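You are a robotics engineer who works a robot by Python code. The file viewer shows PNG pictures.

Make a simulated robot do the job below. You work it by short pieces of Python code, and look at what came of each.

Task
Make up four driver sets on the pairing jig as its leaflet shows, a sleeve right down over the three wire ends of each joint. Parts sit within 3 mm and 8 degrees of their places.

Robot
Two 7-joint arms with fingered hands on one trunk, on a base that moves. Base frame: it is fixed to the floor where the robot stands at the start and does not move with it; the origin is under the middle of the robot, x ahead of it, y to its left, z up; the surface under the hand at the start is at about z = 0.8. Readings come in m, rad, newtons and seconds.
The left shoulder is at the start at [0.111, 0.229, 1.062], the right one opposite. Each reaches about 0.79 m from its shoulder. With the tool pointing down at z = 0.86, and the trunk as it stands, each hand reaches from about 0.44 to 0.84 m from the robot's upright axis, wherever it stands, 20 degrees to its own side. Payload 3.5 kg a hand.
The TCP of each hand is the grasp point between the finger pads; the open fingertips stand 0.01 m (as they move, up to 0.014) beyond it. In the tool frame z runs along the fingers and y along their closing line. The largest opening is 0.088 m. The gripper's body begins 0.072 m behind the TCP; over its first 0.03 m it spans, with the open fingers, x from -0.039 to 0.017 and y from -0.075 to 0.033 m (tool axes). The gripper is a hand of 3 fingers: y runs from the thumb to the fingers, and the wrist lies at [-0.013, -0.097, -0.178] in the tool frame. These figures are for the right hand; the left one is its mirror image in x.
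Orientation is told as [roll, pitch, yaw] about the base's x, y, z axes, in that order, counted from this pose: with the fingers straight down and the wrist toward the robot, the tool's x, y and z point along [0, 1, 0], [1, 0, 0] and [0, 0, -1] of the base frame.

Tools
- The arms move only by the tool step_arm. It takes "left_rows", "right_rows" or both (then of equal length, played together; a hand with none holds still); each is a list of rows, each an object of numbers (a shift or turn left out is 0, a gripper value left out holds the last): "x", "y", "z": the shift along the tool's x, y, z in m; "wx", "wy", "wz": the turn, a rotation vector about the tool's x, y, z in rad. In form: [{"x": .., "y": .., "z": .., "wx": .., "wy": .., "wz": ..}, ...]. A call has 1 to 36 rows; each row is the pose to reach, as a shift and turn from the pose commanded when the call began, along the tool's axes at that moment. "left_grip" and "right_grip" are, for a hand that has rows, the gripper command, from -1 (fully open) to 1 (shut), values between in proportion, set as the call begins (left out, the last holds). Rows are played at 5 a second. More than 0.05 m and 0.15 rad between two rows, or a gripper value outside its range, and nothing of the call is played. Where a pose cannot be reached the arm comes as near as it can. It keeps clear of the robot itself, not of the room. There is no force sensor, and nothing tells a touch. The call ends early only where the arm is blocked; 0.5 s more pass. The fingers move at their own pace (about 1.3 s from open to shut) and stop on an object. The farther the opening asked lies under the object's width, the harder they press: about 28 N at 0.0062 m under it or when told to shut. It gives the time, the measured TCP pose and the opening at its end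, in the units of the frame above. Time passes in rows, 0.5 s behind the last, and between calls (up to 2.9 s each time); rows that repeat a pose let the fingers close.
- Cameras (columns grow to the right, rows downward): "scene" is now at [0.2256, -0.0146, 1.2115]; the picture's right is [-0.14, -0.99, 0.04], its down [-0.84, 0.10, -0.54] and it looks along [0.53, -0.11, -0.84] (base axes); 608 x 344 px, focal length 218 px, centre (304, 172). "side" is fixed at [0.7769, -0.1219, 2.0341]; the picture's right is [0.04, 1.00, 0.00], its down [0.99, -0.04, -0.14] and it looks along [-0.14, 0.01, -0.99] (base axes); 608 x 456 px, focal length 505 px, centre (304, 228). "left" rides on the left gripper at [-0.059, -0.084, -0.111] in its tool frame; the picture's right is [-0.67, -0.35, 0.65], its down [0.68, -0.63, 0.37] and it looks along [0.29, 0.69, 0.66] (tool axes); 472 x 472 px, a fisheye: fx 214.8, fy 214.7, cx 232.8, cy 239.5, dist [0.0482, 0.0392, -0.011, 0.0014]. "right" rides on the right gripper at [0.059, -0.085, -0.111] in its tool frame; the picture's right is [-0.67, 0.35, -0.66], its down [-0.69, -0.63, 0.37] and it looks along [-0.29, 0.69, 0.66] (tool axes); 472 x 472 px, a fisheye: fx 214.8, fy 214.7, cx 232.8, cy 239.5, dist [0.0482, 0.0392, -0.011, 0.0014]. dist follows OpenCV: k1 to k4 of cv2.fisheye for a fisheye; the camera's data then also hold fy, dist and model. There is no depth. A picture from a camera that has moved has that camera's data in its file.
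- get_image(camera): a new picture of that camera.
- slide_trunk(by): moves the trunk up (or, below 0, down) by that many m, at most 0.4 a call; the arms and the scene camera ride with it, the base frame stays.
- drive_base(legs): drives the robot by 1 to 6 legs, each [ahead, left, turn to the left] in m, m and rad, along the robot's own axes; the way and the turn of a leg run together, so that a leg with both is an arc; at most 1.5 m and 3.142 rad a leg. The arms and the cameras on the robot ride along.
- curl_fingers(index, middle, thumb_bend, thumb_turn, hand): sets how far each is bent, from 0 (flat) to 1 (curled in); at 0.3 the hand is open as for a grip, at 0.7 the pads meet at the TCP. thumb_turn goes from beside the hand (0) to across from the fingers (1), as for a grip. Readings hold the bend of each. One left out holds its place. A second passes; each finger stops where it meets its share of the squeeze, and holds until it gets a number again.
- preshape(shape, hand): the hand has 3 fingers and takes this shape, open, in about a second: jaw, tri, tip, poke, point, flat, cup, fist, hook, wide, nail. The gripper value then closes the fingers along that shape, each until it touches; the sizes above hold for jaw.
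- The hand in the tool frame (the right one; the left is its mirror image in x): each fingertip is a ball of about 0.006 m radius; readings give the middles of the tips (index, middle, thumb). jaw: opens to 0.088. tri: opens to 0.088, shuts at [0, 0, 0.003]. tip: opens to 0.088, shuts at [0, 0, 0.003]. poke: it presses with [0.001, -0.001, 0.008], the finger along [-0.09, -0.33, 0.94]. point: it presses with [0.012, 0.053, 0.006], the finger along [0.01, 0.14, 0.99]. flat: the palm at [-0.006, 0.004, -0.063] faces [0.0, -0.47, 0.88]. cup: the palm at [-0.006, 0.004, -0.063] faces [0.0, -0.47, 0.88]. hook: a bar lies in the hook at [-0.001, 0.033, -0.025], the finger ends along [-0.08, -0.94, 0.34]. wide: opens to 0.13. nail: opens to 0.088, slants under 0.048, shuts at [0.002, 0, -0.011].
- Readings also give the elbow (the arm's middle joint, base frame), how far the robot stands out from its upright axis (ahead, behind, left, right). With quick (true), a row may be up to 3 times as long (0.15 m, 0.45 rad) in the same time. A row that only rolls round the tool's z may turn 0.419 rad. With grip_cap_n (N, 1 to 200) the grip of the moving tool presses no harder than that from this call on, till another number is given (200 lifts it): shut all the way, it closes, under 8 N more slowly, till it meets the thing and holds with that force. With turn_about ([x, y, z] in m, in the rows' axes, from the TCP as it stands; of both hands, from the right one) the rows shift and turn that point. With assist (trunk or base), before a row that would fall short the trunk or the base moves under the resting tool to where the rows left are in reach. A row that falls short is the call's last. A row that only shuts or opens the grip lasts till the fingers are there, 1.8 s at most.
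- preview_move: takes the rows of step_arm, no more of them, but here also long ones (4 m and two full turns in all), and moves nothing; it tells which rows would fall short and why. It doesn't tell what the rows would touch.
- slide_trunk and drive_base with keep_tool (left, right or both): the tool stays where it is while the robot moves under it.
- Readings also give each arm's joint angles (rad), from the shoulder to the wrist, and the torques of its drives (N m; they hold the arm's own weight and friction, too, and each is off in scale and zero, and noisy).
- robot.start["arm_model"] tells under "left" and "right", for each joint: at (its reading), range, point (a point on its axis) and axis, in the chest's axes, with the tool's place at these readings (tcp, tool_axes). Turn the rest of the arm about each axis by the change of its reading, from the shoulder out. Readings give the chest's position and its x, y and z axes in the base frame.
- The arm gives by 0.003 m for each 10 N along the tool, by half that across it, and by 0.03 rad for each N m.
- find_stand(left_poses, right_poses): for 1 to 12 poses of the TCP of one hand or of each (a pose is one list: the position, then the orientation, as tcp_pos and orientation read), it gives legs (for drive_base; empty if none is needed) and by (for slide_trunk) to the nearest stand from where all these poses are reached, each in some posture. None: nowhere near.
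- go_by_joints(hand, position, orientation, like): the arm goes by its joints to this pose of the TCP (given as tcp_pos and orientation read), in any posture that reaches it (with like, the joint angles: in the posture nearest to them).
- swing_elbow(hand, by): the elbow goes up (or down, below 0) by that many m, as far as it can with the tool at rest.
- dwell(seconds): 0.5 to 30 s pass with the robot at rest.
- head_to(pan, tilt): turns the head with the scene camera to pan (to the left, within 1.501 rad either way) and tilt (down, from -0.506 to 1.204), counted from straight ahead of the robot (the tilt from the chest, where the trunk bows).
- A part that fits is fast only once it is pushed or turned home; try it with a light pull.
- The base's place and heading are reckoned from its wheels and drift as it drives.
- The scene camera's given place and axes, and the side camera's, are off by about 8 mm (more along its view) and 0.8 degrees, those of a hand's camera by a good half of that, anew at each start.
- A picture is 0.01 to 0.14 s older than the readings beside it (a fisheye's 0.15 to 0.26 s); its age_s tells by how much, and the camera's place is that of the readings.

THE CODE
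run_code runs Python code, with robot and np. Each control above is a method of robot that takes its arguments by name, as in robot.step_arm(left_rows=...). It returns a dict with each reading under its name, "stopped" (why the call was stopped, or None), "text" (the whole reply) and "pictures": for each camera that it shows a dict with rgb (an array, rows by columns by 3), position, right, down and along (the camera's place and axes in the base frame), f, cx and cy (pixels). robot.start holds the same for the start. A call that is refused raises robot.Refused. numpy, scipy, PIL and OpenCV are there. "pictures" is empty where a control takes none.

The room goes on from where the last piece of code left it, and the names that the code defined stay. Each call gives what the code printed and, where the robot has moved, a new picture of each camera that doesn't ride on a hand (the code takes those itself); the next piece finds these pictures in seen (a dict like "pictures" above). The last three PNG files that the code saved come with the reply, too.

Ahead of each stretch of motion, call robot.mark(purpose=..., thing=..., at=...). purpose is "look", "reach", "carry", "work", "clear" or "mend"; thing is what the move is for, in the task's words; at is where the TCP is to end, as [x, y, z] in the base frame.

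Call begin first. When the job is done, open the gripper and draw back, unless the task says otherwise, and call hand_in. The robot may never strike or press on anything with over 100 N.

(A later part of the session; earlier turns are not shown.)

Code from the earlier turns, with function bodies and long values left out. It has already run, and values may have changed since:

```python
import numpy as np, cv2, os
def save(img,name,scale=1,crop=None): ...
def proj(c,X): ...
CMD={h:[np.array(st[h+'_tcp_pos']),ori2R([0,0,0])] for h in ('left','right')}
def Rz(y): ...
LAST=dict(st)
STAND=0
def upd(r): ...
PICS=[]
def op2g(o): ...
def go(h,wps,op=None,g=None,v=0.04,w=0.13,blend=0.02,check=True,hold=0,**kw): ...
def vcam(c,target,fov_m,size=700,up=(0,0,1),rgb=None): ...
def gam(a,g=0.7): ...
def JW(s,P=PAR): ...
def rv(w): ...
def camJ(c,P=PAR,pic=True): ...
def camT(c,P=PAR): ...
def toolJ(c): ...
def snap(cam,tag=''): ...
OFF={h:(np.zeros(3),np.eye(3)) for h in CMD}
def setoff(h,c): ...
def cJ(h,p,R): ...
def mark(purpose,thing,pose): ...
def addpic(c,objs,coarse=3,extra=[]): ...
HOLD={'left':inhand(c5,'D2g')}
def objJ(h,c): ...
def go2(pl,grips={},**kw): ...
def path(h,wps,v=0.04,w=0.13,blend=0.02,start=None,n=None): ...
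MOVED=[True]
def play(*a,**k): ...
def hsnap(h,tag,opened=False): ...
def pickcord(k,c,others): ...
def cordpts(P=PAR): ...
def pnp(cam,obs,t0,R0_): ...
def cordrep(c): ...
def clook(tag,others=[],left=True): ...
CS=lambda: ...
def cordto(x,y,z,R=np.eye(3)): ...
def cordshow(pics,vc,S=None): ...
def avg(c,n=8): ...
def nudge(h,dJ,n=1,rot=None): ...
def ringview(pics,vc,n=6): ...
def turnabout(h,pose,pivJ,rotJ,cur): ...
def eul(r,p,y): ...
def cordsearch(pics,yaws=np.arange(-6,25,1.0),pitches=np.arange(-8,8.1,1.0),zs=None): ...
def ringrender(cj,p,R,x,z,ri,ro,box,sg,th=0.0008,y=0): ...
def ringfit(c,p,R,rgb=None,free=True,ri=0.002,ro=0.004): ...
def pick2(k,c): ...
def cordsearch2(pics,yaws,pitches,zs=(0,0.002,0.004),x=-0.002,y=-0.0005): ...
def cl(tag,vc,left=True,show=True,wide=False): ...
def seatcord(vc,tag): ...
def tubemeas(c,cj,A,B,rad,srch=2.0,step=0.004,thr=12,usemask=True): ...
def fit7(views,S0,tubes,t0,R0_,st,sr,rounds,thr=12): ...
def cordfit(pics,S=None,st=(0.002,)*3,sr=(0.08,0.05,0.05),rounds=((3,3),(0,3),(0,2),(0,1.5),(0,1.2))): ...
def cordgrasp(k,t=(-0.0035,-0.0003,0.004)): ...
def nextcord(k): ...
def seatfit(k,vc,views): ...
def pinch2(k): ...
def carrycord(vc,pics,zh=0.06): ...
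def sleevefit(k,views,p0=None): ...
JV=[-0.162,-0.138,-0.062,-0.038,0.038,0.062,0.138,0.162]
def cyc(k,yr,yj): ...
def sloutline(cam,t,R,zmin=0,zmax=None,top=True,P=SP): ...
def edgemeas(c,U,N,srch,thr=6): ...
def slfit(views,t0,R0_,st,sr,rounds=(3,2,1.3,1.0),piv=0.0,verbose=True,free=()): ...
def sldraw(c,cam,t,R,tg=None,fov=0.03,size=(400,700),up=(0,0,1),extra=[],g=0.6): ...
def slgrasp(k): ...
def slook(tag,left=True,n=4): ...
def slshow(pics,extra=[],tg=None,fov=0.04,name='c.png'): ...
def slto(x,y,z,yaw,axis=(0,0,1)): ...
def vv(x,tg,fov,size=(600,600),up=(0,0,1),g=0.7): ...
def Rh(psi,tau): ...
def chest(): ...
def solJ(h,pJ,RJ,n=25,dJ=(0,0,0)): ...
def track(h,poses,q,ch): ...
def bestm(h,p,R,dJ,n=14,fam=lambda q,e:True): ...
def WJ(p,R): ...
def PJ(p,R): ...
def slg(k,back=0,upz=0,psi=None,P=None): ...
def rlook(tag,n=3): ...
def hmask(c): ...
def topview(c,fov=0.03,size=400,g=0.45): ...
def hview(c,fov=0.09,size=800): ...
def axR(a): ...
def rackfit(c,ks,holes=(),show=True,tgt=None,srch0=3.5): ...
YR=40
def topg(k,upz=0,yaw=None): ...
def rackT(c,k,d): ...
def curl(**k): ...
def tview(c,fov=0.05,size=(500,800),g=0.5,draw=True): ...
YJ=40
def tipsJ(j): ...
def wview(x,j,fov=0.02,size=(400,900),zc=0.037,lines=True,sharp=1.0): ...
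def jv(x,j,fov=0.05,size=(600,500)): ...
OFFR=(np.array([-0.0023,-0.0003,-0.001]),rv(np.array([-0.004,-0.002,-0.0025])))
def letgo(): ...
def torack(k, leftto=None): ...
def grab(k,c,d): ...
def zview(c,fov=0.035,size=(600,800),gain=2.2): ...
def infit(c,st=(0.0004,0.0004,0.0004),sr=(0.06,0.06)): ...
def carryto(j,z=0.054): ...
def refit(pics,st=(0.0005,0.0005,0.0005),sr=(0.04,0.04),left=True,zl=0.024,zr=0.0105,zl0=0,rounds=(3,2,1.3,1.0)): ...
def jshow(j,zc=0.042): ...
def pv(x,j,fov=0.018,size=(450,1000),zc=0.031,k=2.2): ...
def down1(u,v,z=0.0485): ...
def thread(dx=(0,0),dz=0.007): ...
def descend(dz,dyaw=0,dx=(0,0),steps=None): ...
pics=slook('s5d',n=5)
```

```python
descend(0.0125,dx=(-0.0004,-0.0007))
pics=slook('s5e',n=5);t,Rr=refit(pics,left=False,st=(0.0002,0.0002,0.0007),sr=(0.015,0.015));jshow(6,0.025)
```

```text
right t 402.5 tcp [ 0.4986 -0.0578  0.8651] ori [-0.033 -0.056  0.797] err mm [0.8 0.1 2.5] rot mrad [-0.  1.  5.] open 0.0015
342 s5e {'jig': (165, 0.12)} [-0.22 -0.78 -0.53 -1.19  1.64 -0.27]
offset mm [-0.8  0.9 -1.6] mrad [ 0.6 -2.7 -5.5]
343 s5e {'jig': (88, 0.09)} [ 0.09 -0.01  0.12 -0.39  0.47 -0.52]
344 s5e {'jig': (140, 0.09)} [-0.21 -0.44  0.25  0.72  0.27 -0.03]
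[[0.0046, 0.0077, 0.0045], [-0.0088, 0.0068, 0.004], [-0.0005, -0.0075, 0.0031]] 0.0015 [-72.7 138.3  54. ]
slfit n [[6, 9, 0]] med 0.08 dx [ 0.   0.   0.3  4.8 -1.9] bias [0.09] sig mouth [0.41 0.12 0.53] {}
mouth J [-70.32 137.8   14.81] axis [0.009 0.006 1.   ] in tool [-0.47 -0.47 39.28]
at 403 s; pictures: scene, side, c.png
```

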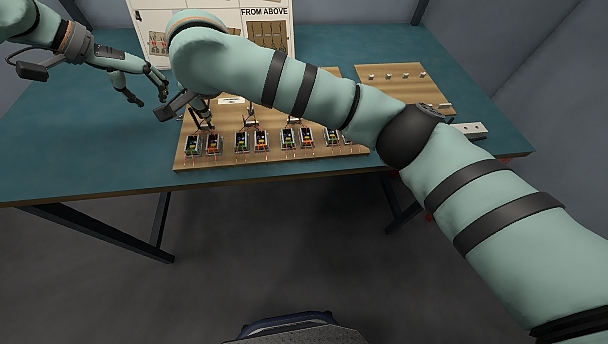

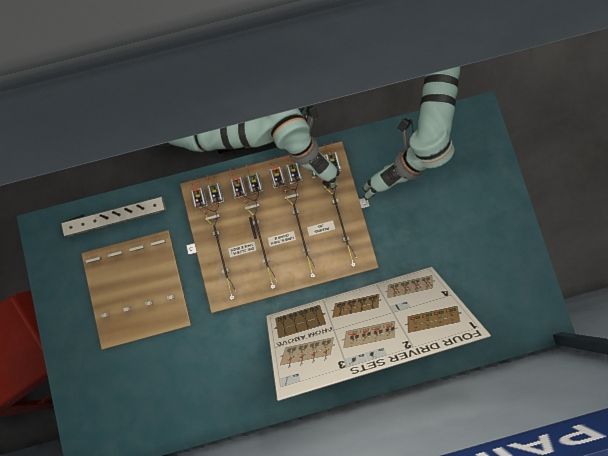

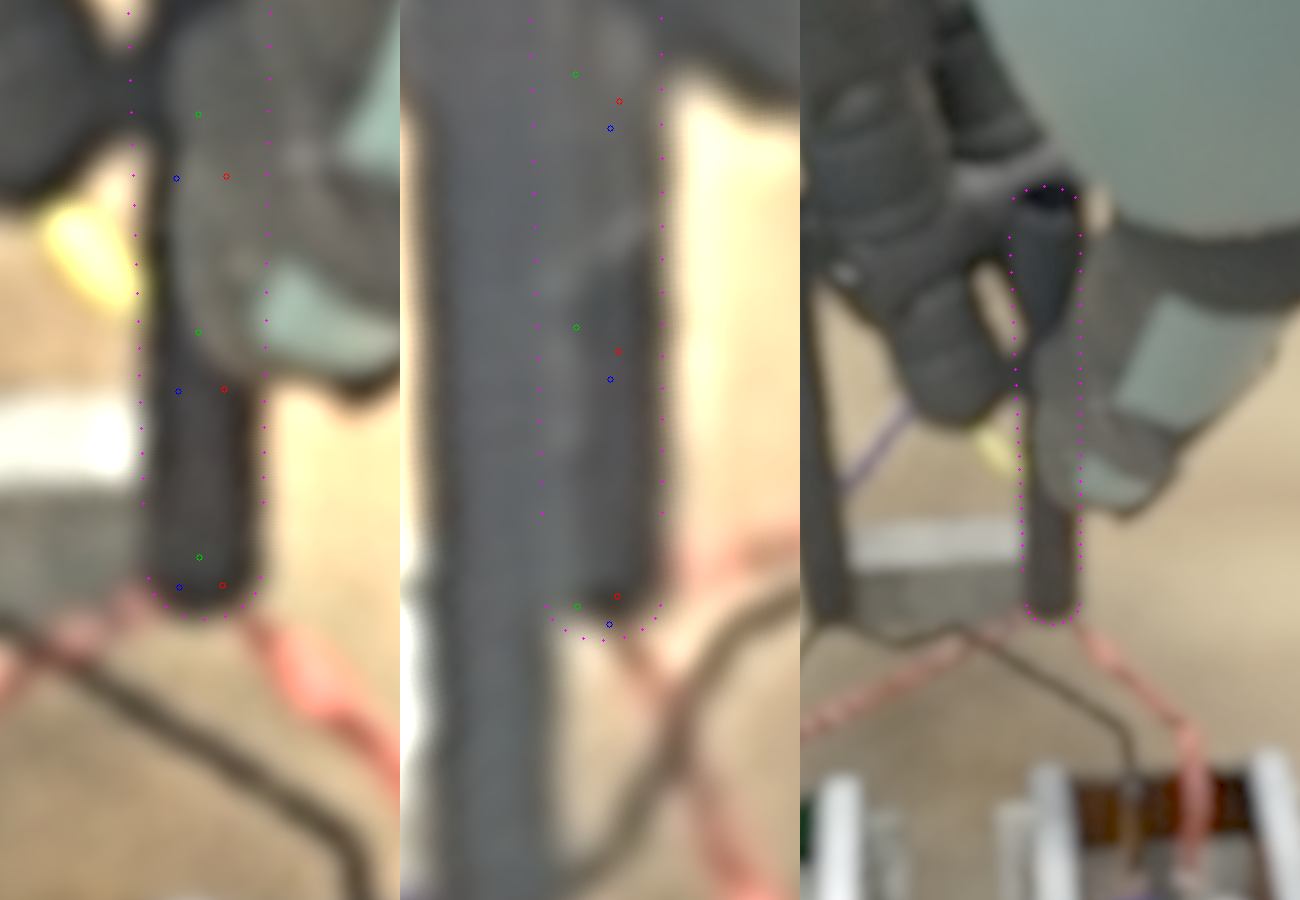

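```python
REM=[4,3,2,1];HOLES=[5,6,7,0];OFFJ=(np.array([-0.0005,0.0012,-0.002]),rv(np.array([-0.0035,-0.001,-0.003])))
DR=np.array([0.0003,0.0008,-0.0008])
def torack(k,leftto=None):
    P0=tuple(CMD['right']);U=nudge('right',(0,0,0.036));mark('clear','sleeve',U)
    play({'right':[P0]},{'right':op2g(0.014)},grip_cap_n=10)
    OFF['right']=OFFR;p,R=topg(k,0.009);H=cJ('right',p+DR,R);mark('reach','next sleeve',H)
    pr=[nudge('right',(0,0,z)) for z in (0.006,0.018,0.032)]
    st=pr[-1];Rj,tj=JW(STAND);m=Rj.T@(st[0]-tj)
    pr+=path('right',[cJ('right',(m[0]-0.012,m[1]-0.03,0.098),R),cJ('right',p+DR+[0.002,0.015,0.04],R),cJ('right',p+DR+[0,0,0.022],R)],v=0.042,blend=0.008,start=st)
    pr+=[cJ('right',p+DR+[0,0,z],R) for z in (0.011,0.003)]+[H]
    pl={'right':pr}
    if leftto is not None: pl['left']=[tuple(CMD['left'])]*5+path('left',leftto,n=len(pr)-5)
    print([tuple(np.round(Rj.T@(p-tj)*1000).astype(int).tolist()) for p,R in pr])
    return go2(pl)
r=torack(4,[cJ('left',(-0.025,0.175,0.06),Rz(np.radians(-55)))])
c=rlook('r4 hover',4);hmask(c);d=rackfit(c,REM,HOLES);rackT(c,4,d)
l=hsnap('left','s5 free');addpic(l,['jig'],3);l['avg']=avg(l,5)
save(np.clip(l['avg'],0,255).astype(np.uint8),'b.png')
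```

```text
right t 404.4 tcp [ 0.4977 -0.0589  0.8634] ori [-0.032 -0.056  0.797] err mm [-0.1 -1.   0.8] rot mrad [0. 2. 5.] open 0.0122
[(-73, 139, 58), (-73, 139, 70), (-73, 139, 84), (-80, 126, 90), (-89, 92, 96), (-92, 51, 95), (-96, 9, 94), (-99, -32, 93), (-102, -74, 92), (-106, -115, 90), (-109, -157, 89), (-113, -198, 88), (-116, -239, 87), (-119, -281, 85), (-123, -322, 84), (-126, -364, 83), (-129, -391, 74), (-130, -399, 64), (-130, -399, 53), (-130, -399, 45), (-130, -399, 42)]
right t 409.5 tcp [ 0.5621 -0.5967  0.8541] ori [-0.001 -0.001  0.914] err mm [ 3.6 -1.1  1.5] rot mrad [4. 1. 1.] open 0.0125
left t 409.5 tcp [ 0.5379 -0.0131  0.8697] ori [ 0.001  0.005 -0.74 ] err mm [ 0.7 -0.3 -0.5] rot mrad [4. 3. 3.] open 0.0294
rackfit n 166 188 med 0.1 shift [ 0.62  0.47 -0.57] rot [-1.3 -1.2  2. ] bias [0.01 0.09] sig [0.16 0.13 0.18]
top in tool [-1.2  2.9 -5.4] axis [-0.001  0.001 -1.   ]
346 s5 free {'jig': (217, 0.11)} [-0.25 -0.36  0.12 -0.72  0.23  0.26]
frame diff 1.1755692
at 410 s; pictures: scene, side, c.png, b.png
```

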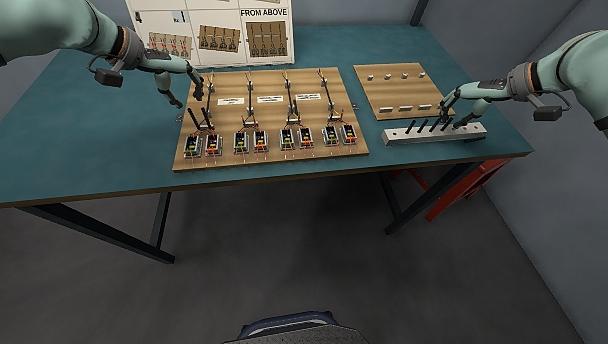

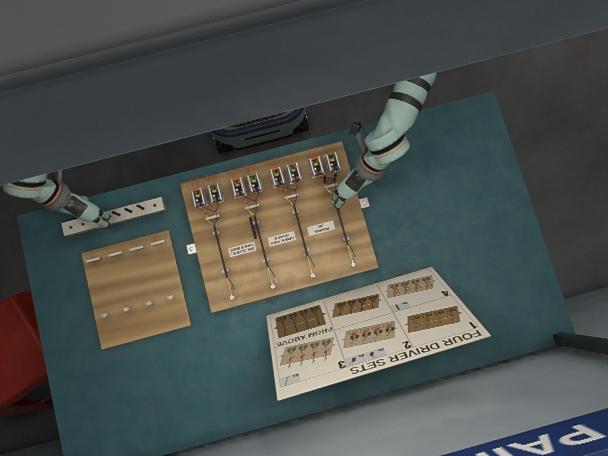

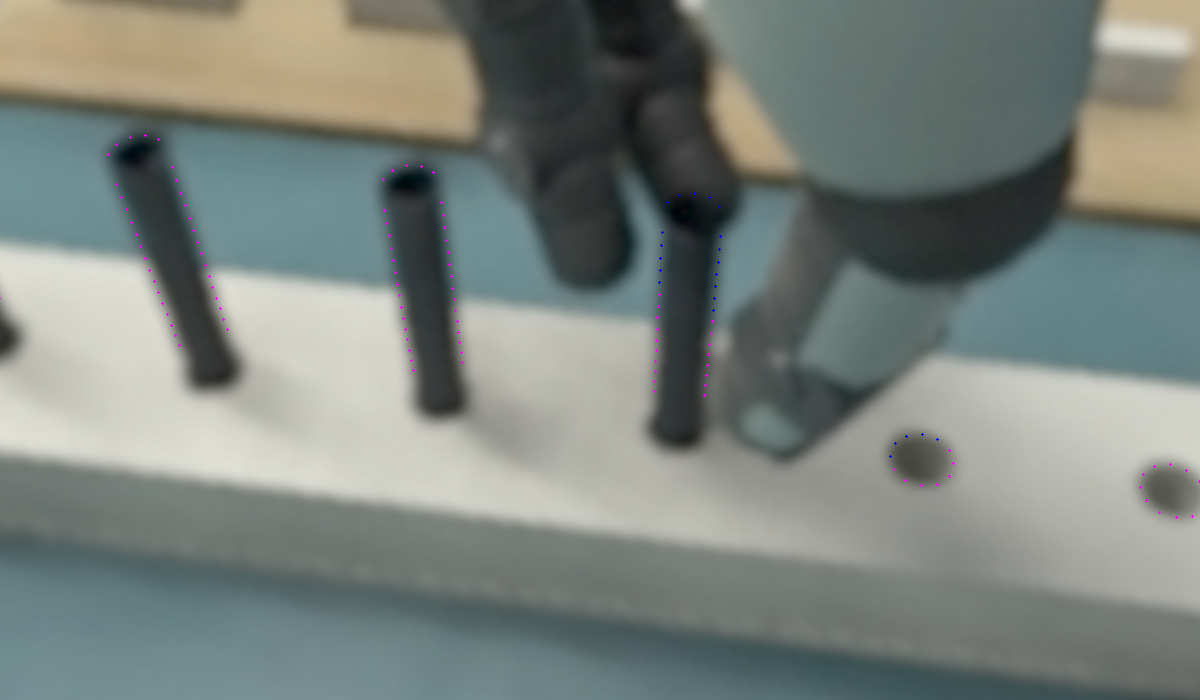

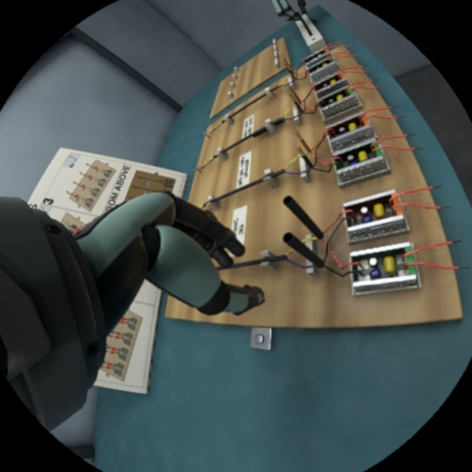

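```python
def grab(k,c,d,nj):
    setoff('right',c);p,R=topg(k,0.0005);G=cJ('right',p+d,R);mark('reach','sleeve',G)
    go('right',[G],v=0.006,grip_cap_n=3)
    curl(index=0.695,middle=0.70,thumb_bend=0.715)
    for i in range(10):
        f0=np.array(LAST['right_fingertips']);upd(robot.dwell(seconds=0.6));f=np.array(LAST['right_fingertips'])
        if np.abs(f-f0).max()<1e-5 and LAST['right_opening']<0.002: break
    print(LAST['t'],f.tolist(),LAST['right_opening']);MOVED[0]=False
    c=rlook('r%d shut'%k,4);hmask(c);d=rackfit(c,REM,HOLES,show=False);t,a=rackT(c,k,d)
    HOLD['right']=(np.array([-0.002,0.0025,t[2]+0.055]),axR([0,0,-1]));im=zview(c,size=(500,900),gain=1.6)
    ok=f[0,1]>0.005 and f[1,1]>0.005 and -0.0085<f[2,1]<-0.005 and abs(t[0]+0.002)<0.0013
    if not ok: print('CHECK');save(im,'c.png');return None
    mark('carry','sleeve to joint %d'%(8-nj),cJ('right',(-0.07,JV[nj],0.1),R))
    play({'right':[nudge('right',(0,0,z)) for z in (0.003,0.009,0.016,0.023,0.029,0.032)]})
    c=rlook('r%d up'%k,5);print(LAST['t'],LAST['right_fingertips'],LAST['right_opening']);infit(c)
    s=snap('scene','up');addpic(s,['jig'],2);s['avg']=avg(s,4);p,R=objJ('right',c)
    save(np.hstack([im,zview(c,size=(500,900),gain=1.3),sldraw(s,camJ(s),p,R,tg=p+[0,0,0.025],fov=0.05,size=(500,900))]),'c.png');return c
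c=grab(4,c,d,4)
```

```text
offset mm [-2.8  1.2 -0.8] mrad [-4.  -0.3 -0.5]
right t 410.9 tcp [ 0.5603 -0.5947  0.8447] ori [-0.001  0.     0.914] err mm [ 1.9 -0.3  0.1] rot mrad [ 3. -0. -1.] open 0.0125
 412.2 [[0.0065, 0.0111, 0.0036], [-0.0087, 0.0113, 0.0026], [0.0013, -0.0074, 0.0023]] [0.65, 0.66, 0.68, 1.0] 0.003
414.6 [[0.0065, 0.0082, 0.0038], [-0.0092, 0.0108, 0.0034], [-0.0006, -0.0043, 0.0026]] 0.0002
rackfit n 142 188 med 0.1 shift [ 0.92  0.62 -0.2 ] rot [-0.9  0.1  0.8] bias [0.06 0.06] sig [0.16 0.15 0.17]
top in tool [ -3.1   2.3 -13.5] axis [-0.002  0.002 -1.   ]
CHECK
at 415 s; pictures: scene, side, c.png
```

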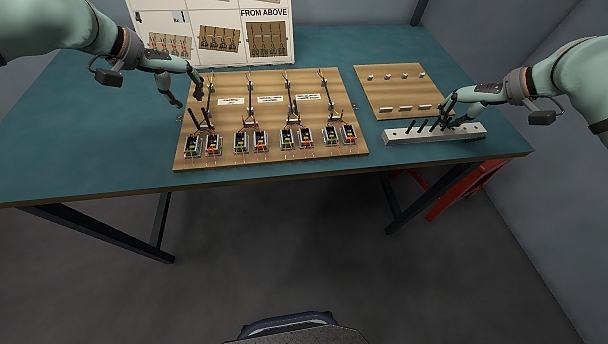

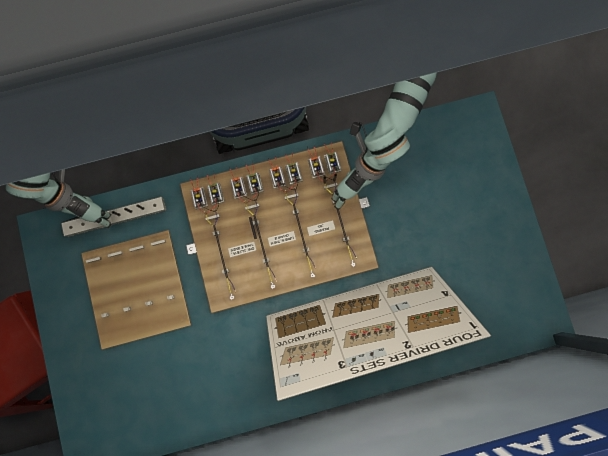

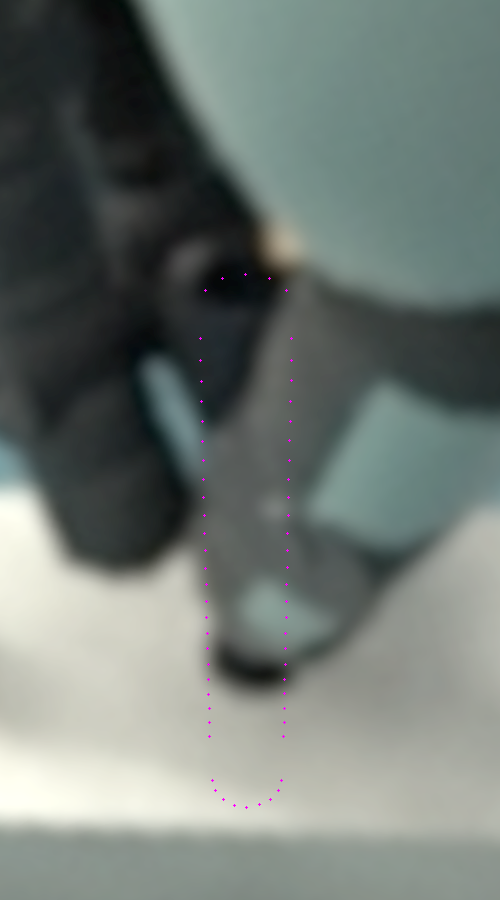

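```python
def settle(n=8,dt=0.5):
    for i in range(n):
        f0=np.array(LAST['right_fingertips']);upd(robot.dwell(seconds=dt));f=np.array(LAST['right_fingertips'])
        if np.abs(f-f0).max()<1e-5: break
    print(LAST['t'],f.tolist(),LAST['right_opening']);MOVED[0]=False;return f
mark('mend','sleeve seated in the V of the fingers',tuple(CMD['right']))
curl(thumb_bend=0.66)
R=Rz(np.radians(YR));go('right',[nudge('right',R@[-0.0012,0,0])],v=0.004)
curl(index=0.695,middle=0.70);settle()
c=rlook('r4 V',4);hmask(c);d=rackfit(c,REM,HOLES,show=False);t,a=rackT(c,4,d);im=zview(c,size=(500,900),gain=1.6);save(im,'c.png')
```

```text
415.8 [[0.0065, 0.0082, 0.0038], [-0.0092, 0.0108, 0.0034], [0.0009, -0.0096, 0.0018]] [0.67, 0.65, 0.67, 1.0] 0.0025
right t 416.2 tcp [ 0.5615 -0.5959  0.8456] ori [-0.001 -0.001  0.914] err mm [ 2.1 -0.8  1. ] rot mrad [ 4. -1. -1.] open 0.0044
 417.3 [[0.0065, 0.0082, 0.0038], [-0.0096, 0.0064, 0.004], [-0.0008, -0.011, 0.0021]] [0.67, 0.69, 0.66, 1.0] 0.0045
418.3 [[0.0065, 0.0082, 0.0038], [-0.0086, 0.0067, 0.0028], [-0.0008, -0.011, 0.0021]] 0.0045
rackfit n 147 188 med 0.1 shift [ 0.41 -0.34  0.57] rot [-0.5 -0.9  1.9] bias [0.03 0.08] sig [0.16 0.14 0.17]
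top in tool [ -2.    1.5 -13.3] axis [-0.001  0.001 -1.   ]
at 418 s; pictures: scene, side, c.png
```

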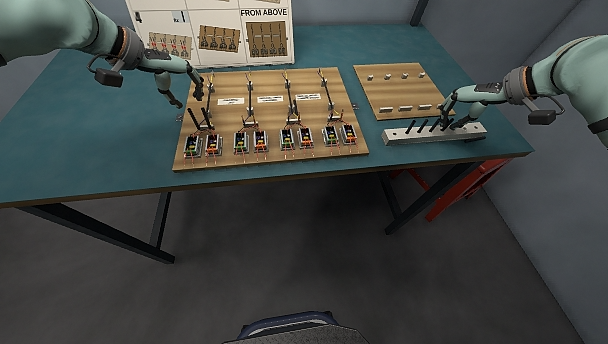

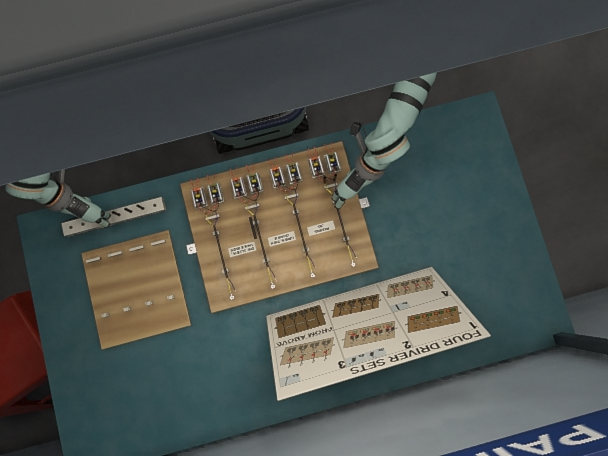

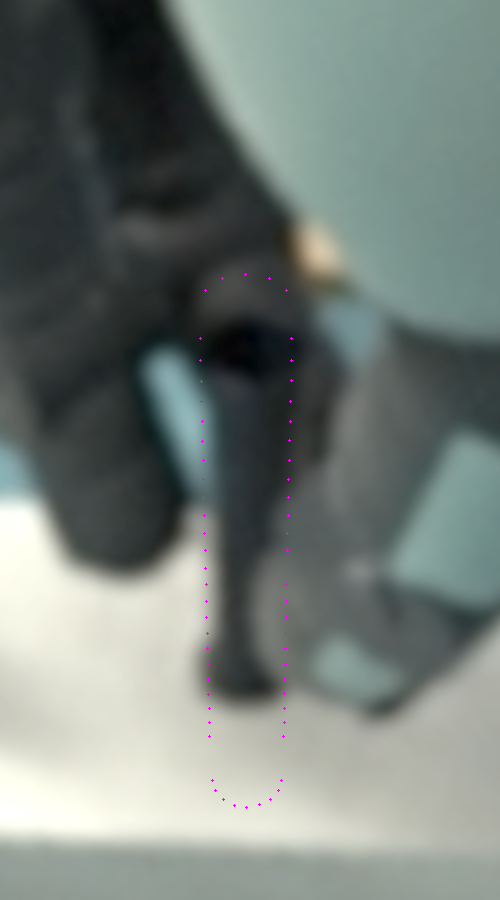

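```python
mark('reach','sleeve',tuple(CMD['right']))
curl(index=0.702,thumb_bend=0.715);f=settle()
c=rlook('r4 shut',4);hmask(c);d=rackfit(c,REM,HOLES,show=False);t,a=rackT(c,4,d)
HOLD['right']=(np.array([-0.002,0.0025,t[2]+0.055]),axR([0,0,-1]));save(zview(c,size=(500,900),gain=1.6),'c.png')
```

```text
419.2 [[0.0059, 0.0056, 0.0038], [-0.0086, 0.0067, 0.0028], [-0.0003, -0.0103, 0.0016]] [0.7, 0.7, 0.66, 1.0] 0.0024
419.7 [[0.0059, 0.0056, 0.0038], [-0.0086, 0.0067, 0.0028], [-0.0003, -0.0103, 0.0016]] 0.0024
rackfit n 144 188 med 0.11 shift [ 0.45 -0.57  0.53] rot [-0.3 -0.8  2.2] bias [0.02 0.09] sig [0.16 0.14 0.17]
top in tool [ -2.2   1.4 -13.3] axis [-0.002  0.001 -1.   ]
at 420 s; pictures: scene, side, c.png
```

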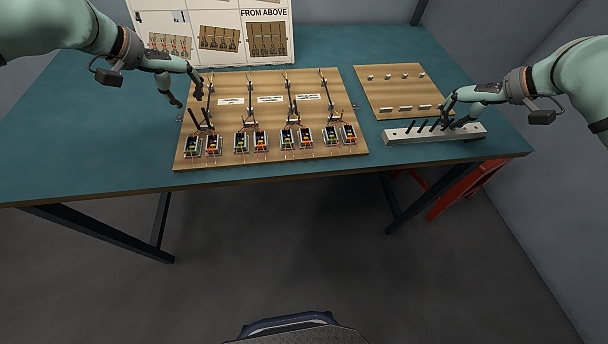

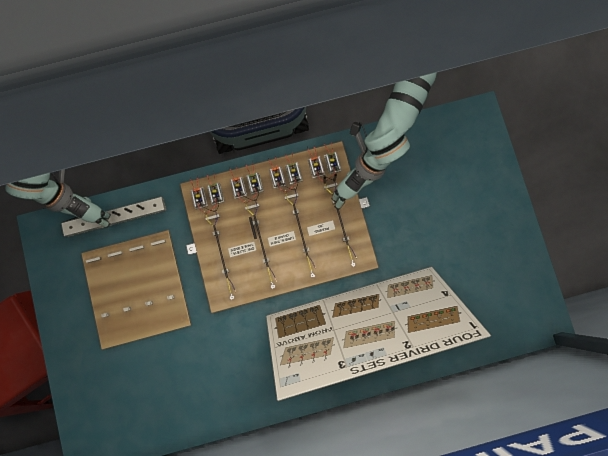

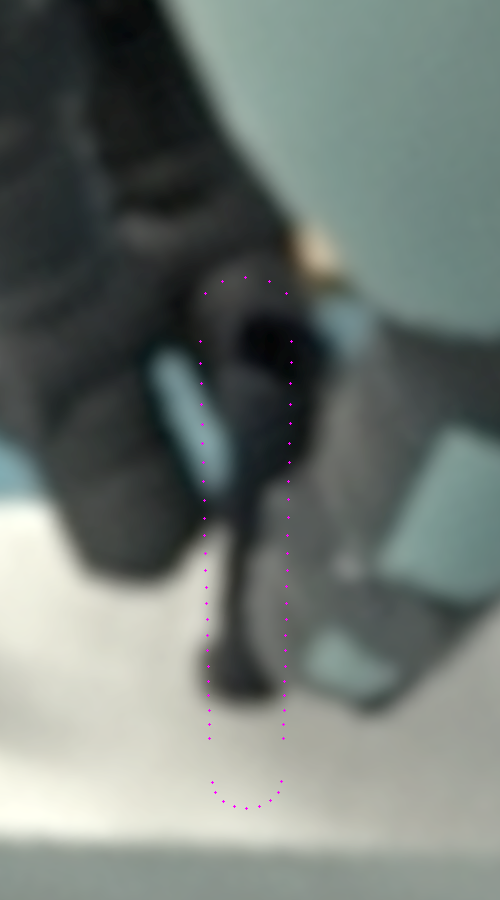

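```python
curl(thumb_bend=0.715)
for i in range(3): upd(robot.dwell(seconds=0.6));print(LAST['t'],LAST['right_fingertips'],LAST['right_bend'],LAST['right_opening'])
MOVED[0]=False
c=rlook('r4 shut',4);hmask(c);d=rackfit(c,REM,HOLES,show=False);t,a=rackT(c,4,d)
HOLD['right']=(np.array([-0.002,0.0025,t[2]+0.055]),axR([0,0,-1]));save(zview(c,size=(500,900),gain=1.6),'c.png')
```

```text
420.6 [[0.0059, 0.0056, 0.0038], [-0.0086, 0.0067, 0.0028], [-0.0003, -0.0103, 0.0016]] [0.7, 0.7, 0.66, 1.0] 0.0024
421.2 [[0.0059, 0.0056, 0.0038], [-0.0086, 0.0067, 0.0028], [-0.0003, -0.0103, 0.0016]] [0.7, 0.7, 0.66, 1.0] 0.0024
421.8 [[0.0059, 0.0056, 0.0038], [-0.0086, 0.0067, 0.0028], [-0.0003, -0.0103, 0.0016]] [0.7, 0.7, 0.66, 1.0] 0.0024
422.4 [[0.0059, 0.0056, 0.0038], [-0.0086, 0.0067, 0.0028], [-0.0003, -0.0103, 0.0016]] [0.7, 0.7, 0.66, 1.0] 0.0024
rackfit n 145 188 med 0.1 shift [ 0.43 -0.56  0.52] rot [-0.4 -0.8  2.4] bias [0.03 0.08] sig [0.16 0.14 0.17]
top in tool [ -2.2   1.4 -13.3] axis [-0.002  0.001 -1.   ]
at 422 s; pictures: scene, side, c.png
```

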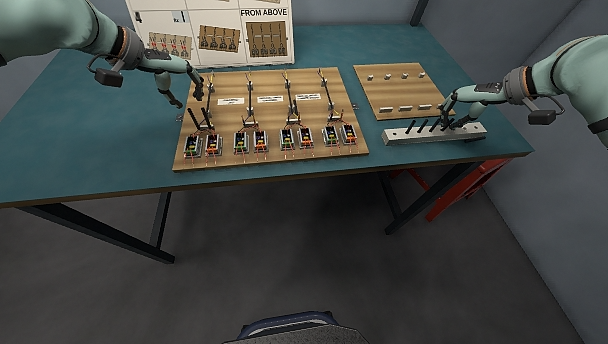

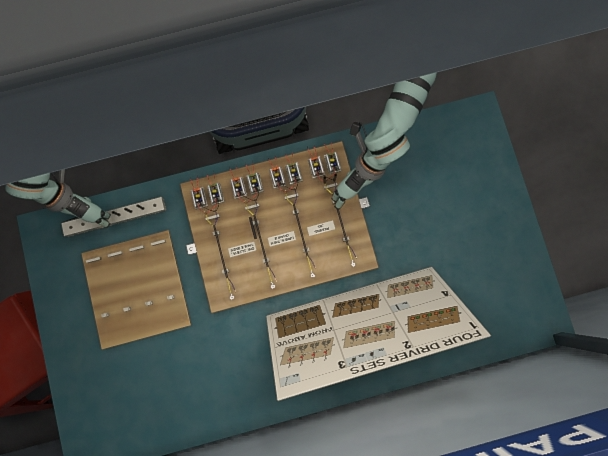

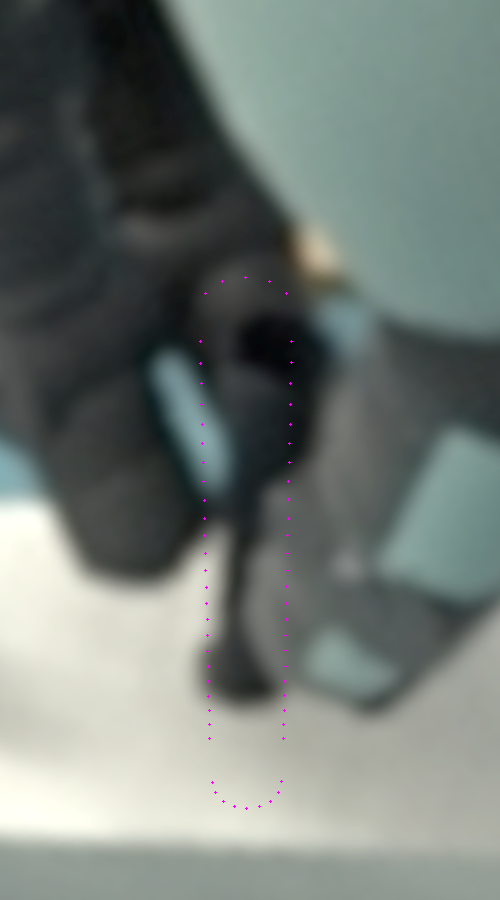

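```python
c=rlook('r4 shut',10);s=snap('scene','r4');addpic(s,['jig'],2);s['avg']=avg(s,8)
tp,tR=toolJ(c);tp=tp-d
def tipdraw(x,cam,fov=0.05,size=(800,900),gain=1.5,tool=None):
    tp_,tR_=tool;v=vcam(cam,tp_+tR_@[-0.002,0,0.003],fov,size,up=(0,0,1),rgb=x['avg']);im=np.ascontiguousarray(gam(np.clip(v['rgb']*gain,0,255).astype(np.uint8),0.7))
    for f,r_ in zip(LAST['right_fingertips'],(0.005,0.005,0.0064)):
        P=tp_+tR_@f;cv2.circle(im,tuple(np.round(proj(v,P)).astype(int)),int(r_*v['f']/np.linalg.norm(P-v['position'])),(0,255,0),1)
    t,R=HOLD['right']
    for u in proj(v,sloutline(cam,tp_+tR_@t,tR_@R)[0]): cv2.circle(im,tuple(np.round(u).astype(int)),1,(255,0,255),-1)
    return im
save(np.hstack([tipdraw(c,camJ(c),tool=toolJ(c)),tipdraw(s,camJ(s),tool=(tp,tR))]),'c.png')
```

```text
352 r4 {'jig': (174, 0.07)} [ 0.1  -0.04  0.16 -0.67  0.61 -0.39]
frame diff 0.79736906
at 422 s; pictures: c.png
```

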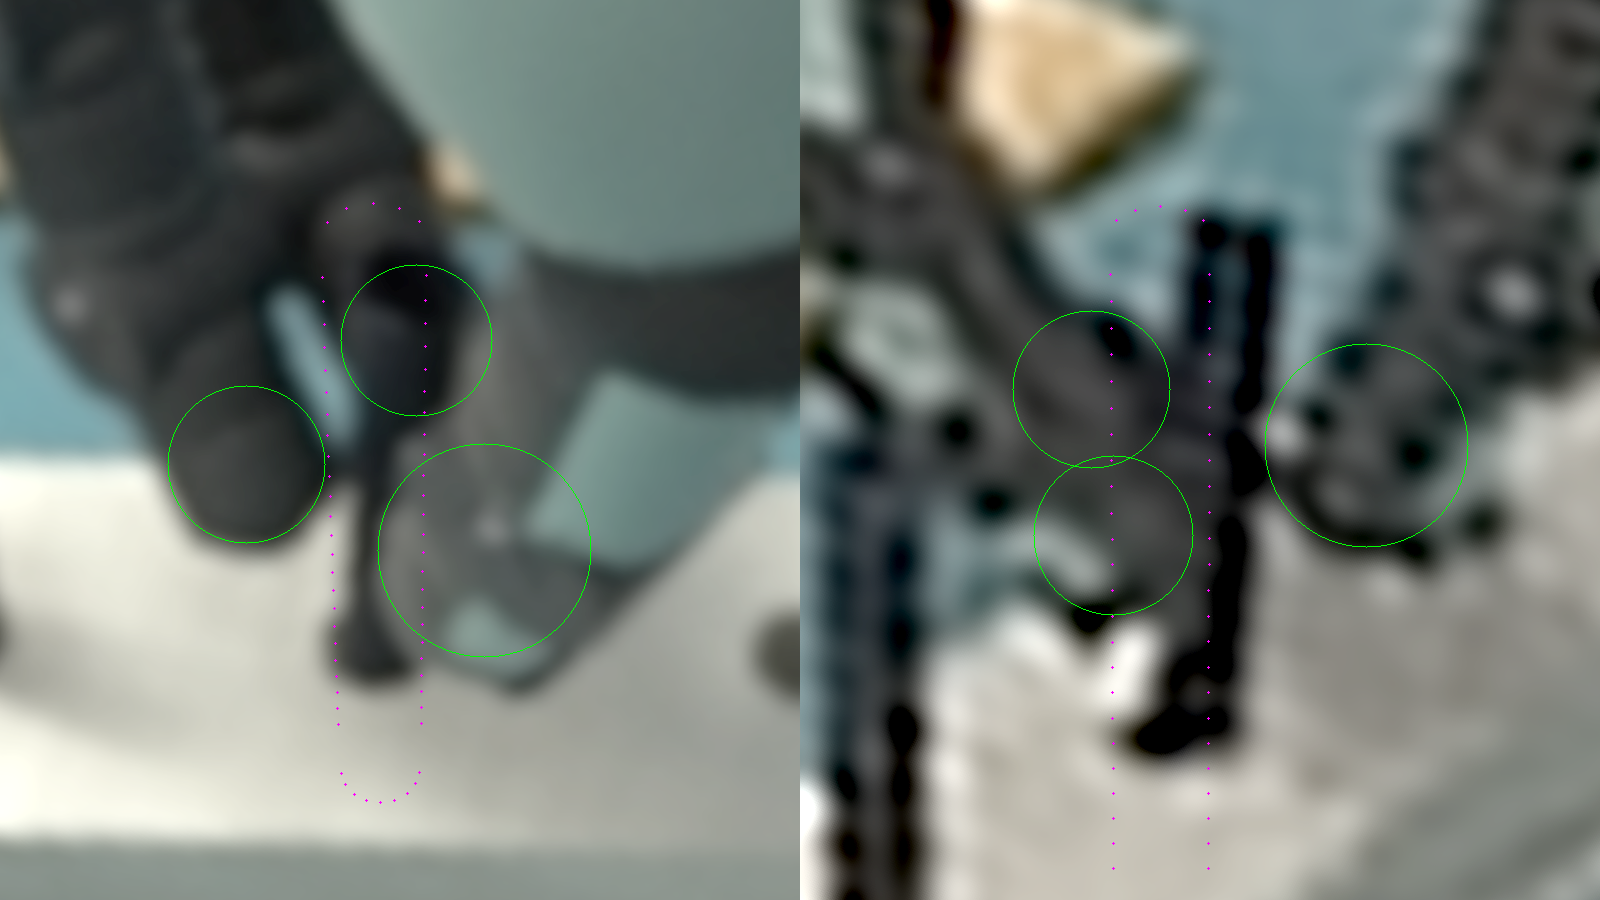

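```python
def tipT(x,gain=1.8,fov=0.04,size=(560,700)):
    ct=camT(x);v=vcam(ct,[-0.002,0,0.003],fov,size,up=(0,0,-1),rgb=x.get('avg'));im=v['rgb'].astype(np.float32);im=im+0.8*(im-cv2.GaussianBlur(im,(0,0),14));im=np.ascontiguousarray(gam(np.clip(im*gain,0,255).astype(np.uint8),0.7))
    F=x['state']['right_fingertips'];print(x['tag'],F,x['state'].get('right_bend'))
    for f,r_ in zip(F,(0.005,0.005,0.0064)):
        P=np.array(f);cv2.circle(im,tuple(np.round(proj(v,P)).astype(int)),2,(0,255,0),-1)
    return im
P_=PICS if isinstance(PICS,list) else list(PICS.values())
byt={}
for x in P_:
    if x['cam']=='right': byt[x['tag']]=x
save(np.vstack([np.hstack([tipT(byt[k]) for k in ('r6 hover','r6 up','r5 up')]),np.hstack([tipT(byt[k]) for k in ('r4 hover','r4 V','r4 shut')])]),'c.png')
```

```text
r6 hover [[0.0049, 0.0161, 0.0028], [-0.0081, 0.016, 0.0035], [-0.0001, -0.0158, 0.0029]] [0.61, 0.61, 0.61, 1.0]
r6 up [[0.0041, 0.0071, 0.0029], [-0.0094, 0.0068, 0.0038], [0.0003, -0.0065, 0.0021]] [0.69, 0.69, 0.69, 1.0]
r5 up [[0.0046, 0.0077, 0.0045], [-0.0088, 0.0068, 0.004], [-0.0017, -0.0077, 0.0037]] [0.67, 0.68, 0.7, 1.0]
r4 hover [[0.0052, 0.0137, 0.0043], [-0.0096, 0.0129, 0.0029], [-0.0001, -0.0146, 0.0031]] [0.63, 0.64, 0.65, 1.0]
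r4 V [[0.0065, 0.0082, 0.0038], [-0.0086, 0.0067, 0.0028], [-0.0008, -0.011, 0.0021]] [0.67, 0.7, 0.66, 1.0]
r4 shut [[0.0059, 0.0056, 0.0038], [-0.0086, 0.0067, 0.0028], [-0.0003, -0.0103, 0.0016]] [0.7, 0.7, 0.66, 1.0]
at 422 s; pictures: c.png
```

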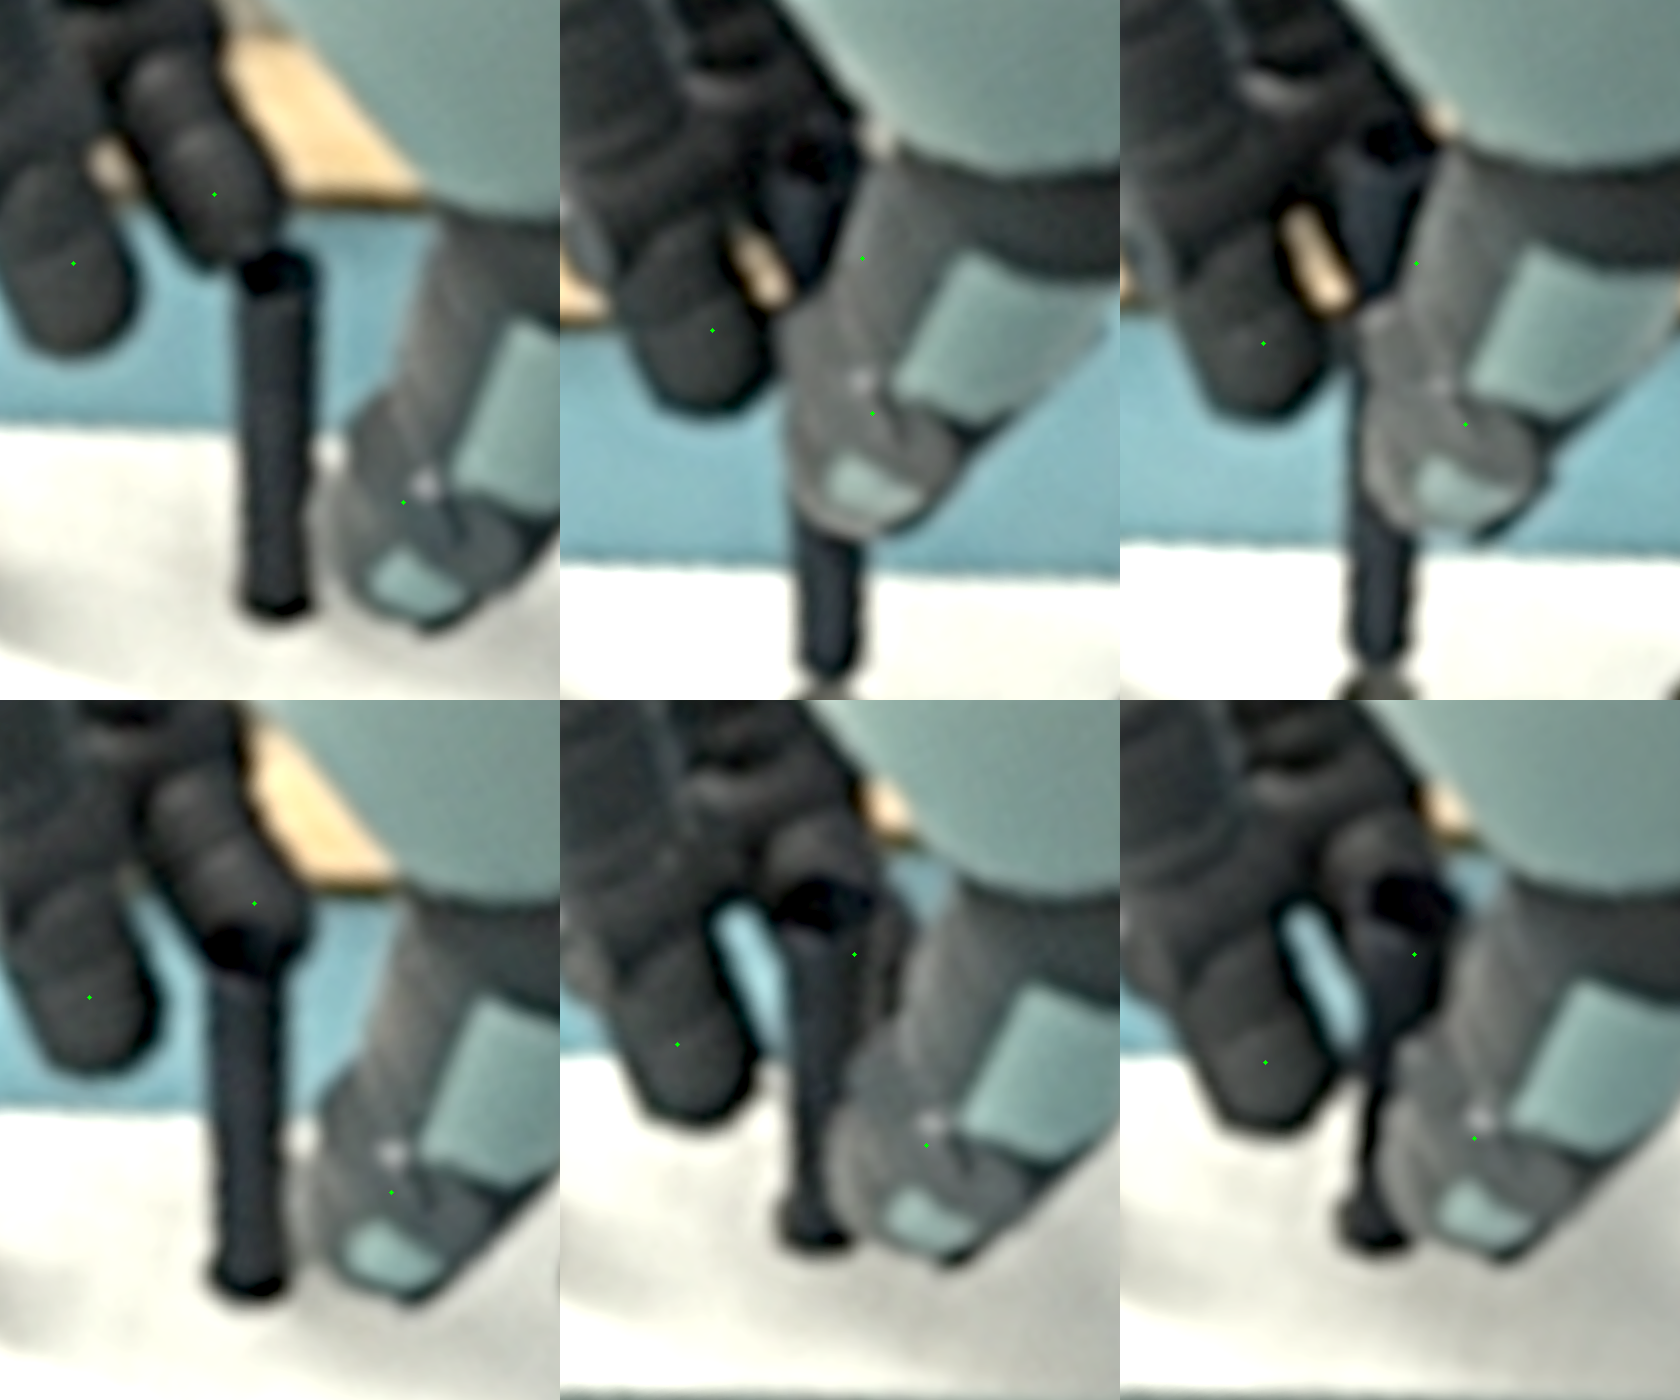

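```python
mark('carry','sleeve to joint 4',cJ('right',(-0.07,JV[4],0.1),Rz(np.radians(YR))))
ims=[zview(c,size=(500,900),gain=1.6)]
go('right',[nudge('right',(0,0,0.014))],v=0.008)
c=rlook('r4 13',6);print(LAST['t'],LAST['right_fingertips'],LAST['right_bend'],LAST['right_opening']);ims.append(zview(c,size=(500,900),gain=1.6))
upd(robot.dwell(seconds=1.0));c=rlook('r4 13',6);print(LAST['t'],LAST['right_fingertips'],LAST['right_bend'],LAST['right_opening']);ims.append(zview(c,size=(500,900),gain=1.6))
save(np.hstack(ims),'c.png')
```

```text
right t 423.5 tcp [ 0.5593 -0.5964  0.8587] ori [-0.001 -0.001  0.914] err mm [-0.1 -1.3  0.1] rot mrad [ 4. -1. -1.] open 0.0024
424.0 [[0.0059, 0.0056, 0.0038], [-0.0086, 0.0067, 0.0028], [-0.0003, -0.0103, 0.0016]] [0.7, 0.7, 0.66, 1.0] 0.0024
425.0 [[0.0059, 0.0056, 0.0038], [-0.0086, 0.0067, 0.0028], [-0.0003, -0.0103, 0.0016]] [0.7, 0.7, 0.66, 1.0] 0.0024
at 425 s; pictures: scene, side, c.png
```

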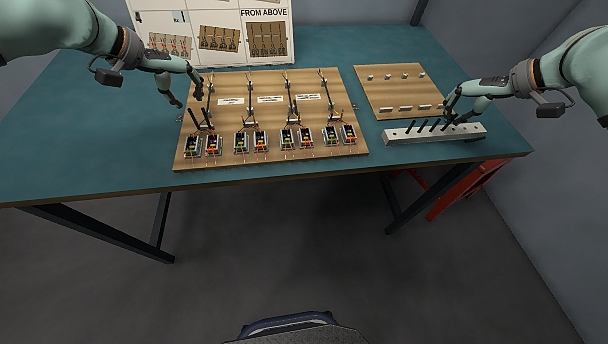

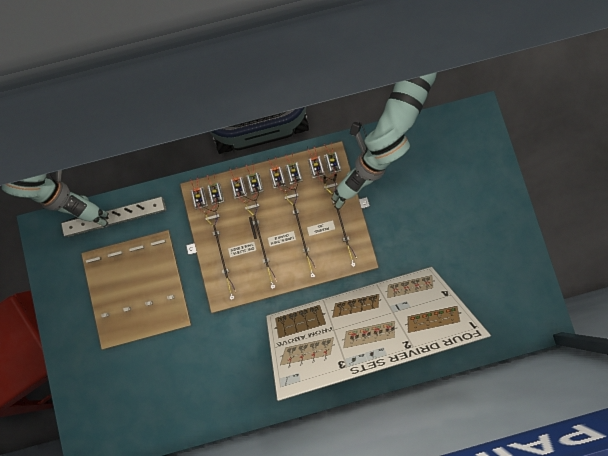

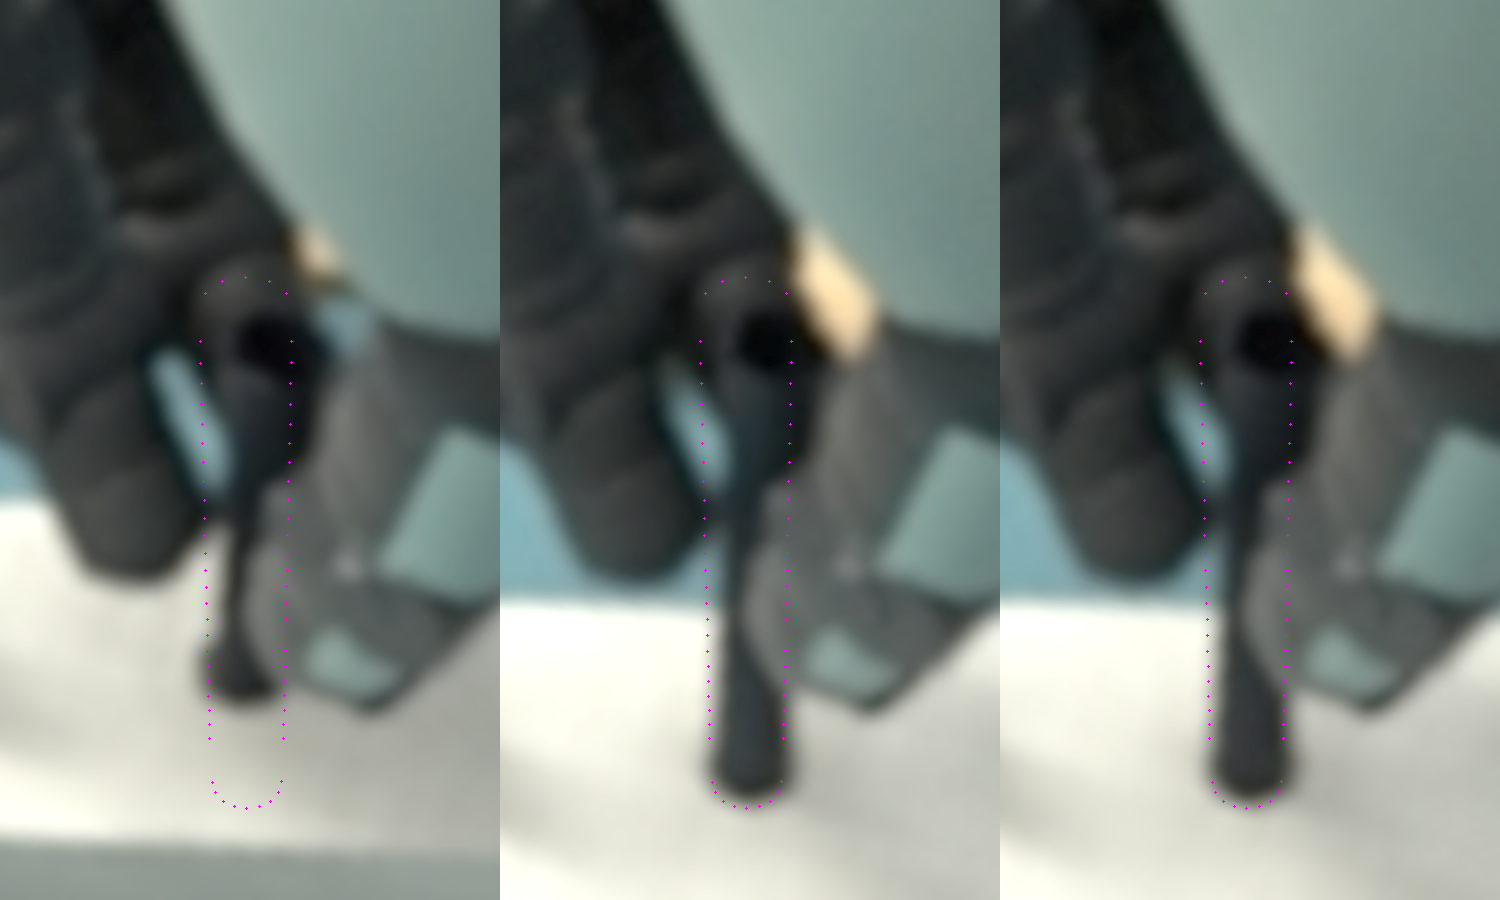

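```python
go('right',[nudge('right',(0,0,0.016))],v=0.008)
c=rlook('r4 up',5);print(LAST['t'],LAST['right_fingertips'],LAST['right_bend'],LAST['right_opening'])
HOLD['right']=(np.array([-0.0017,-0.0005,0.0417]),axR([0,-0.02,-1]));infit(c)
s=snap('scene','up');addpic(s,['jig'],2);s['avg']=avg(s,4);p,R=objJ('right',c)
save(np.hstack([zview(c,size=(500,900),gain=1.3),sldraw(s,camJ(s),p,R,tg=p+[0,0,0.025],fov=0.05,size=(500,900))]),'c.png')
```

```text
right t 426.2 tcp [ 0.5609 -0.594   0.8749] ori [-0.001 -0.001  0.914] err mm [1.5 1.1 0.3] rot mrad [ 4. -1. -1.] open 0.0024
426.7 [[0.0059, 0.0056, 0.0038], [-0.0086, 0.0067, 0.0028], [-0.0003, -0.0103, 0.0016]] [0.7, 0.7, 0.66, 1.0] 0.0024
slfit n [[6, 9, 0]] med 0.07 dx [  0.1  -0.1   0.  -40.  -14.4] bias [0.04] sig mouth [0.26 0.31 0.39] {}
mouth in tool [-1.07  1.14 41.61] axis [-0.014 -0.06  -0.998]
356 up {'jig': (174, 0.07)} [ 0.06 -0.06  0.16 -0.72  0.57 -0.38]
frame diff 0.79711723
at 427 s; pictures: scene, side, c.png
```

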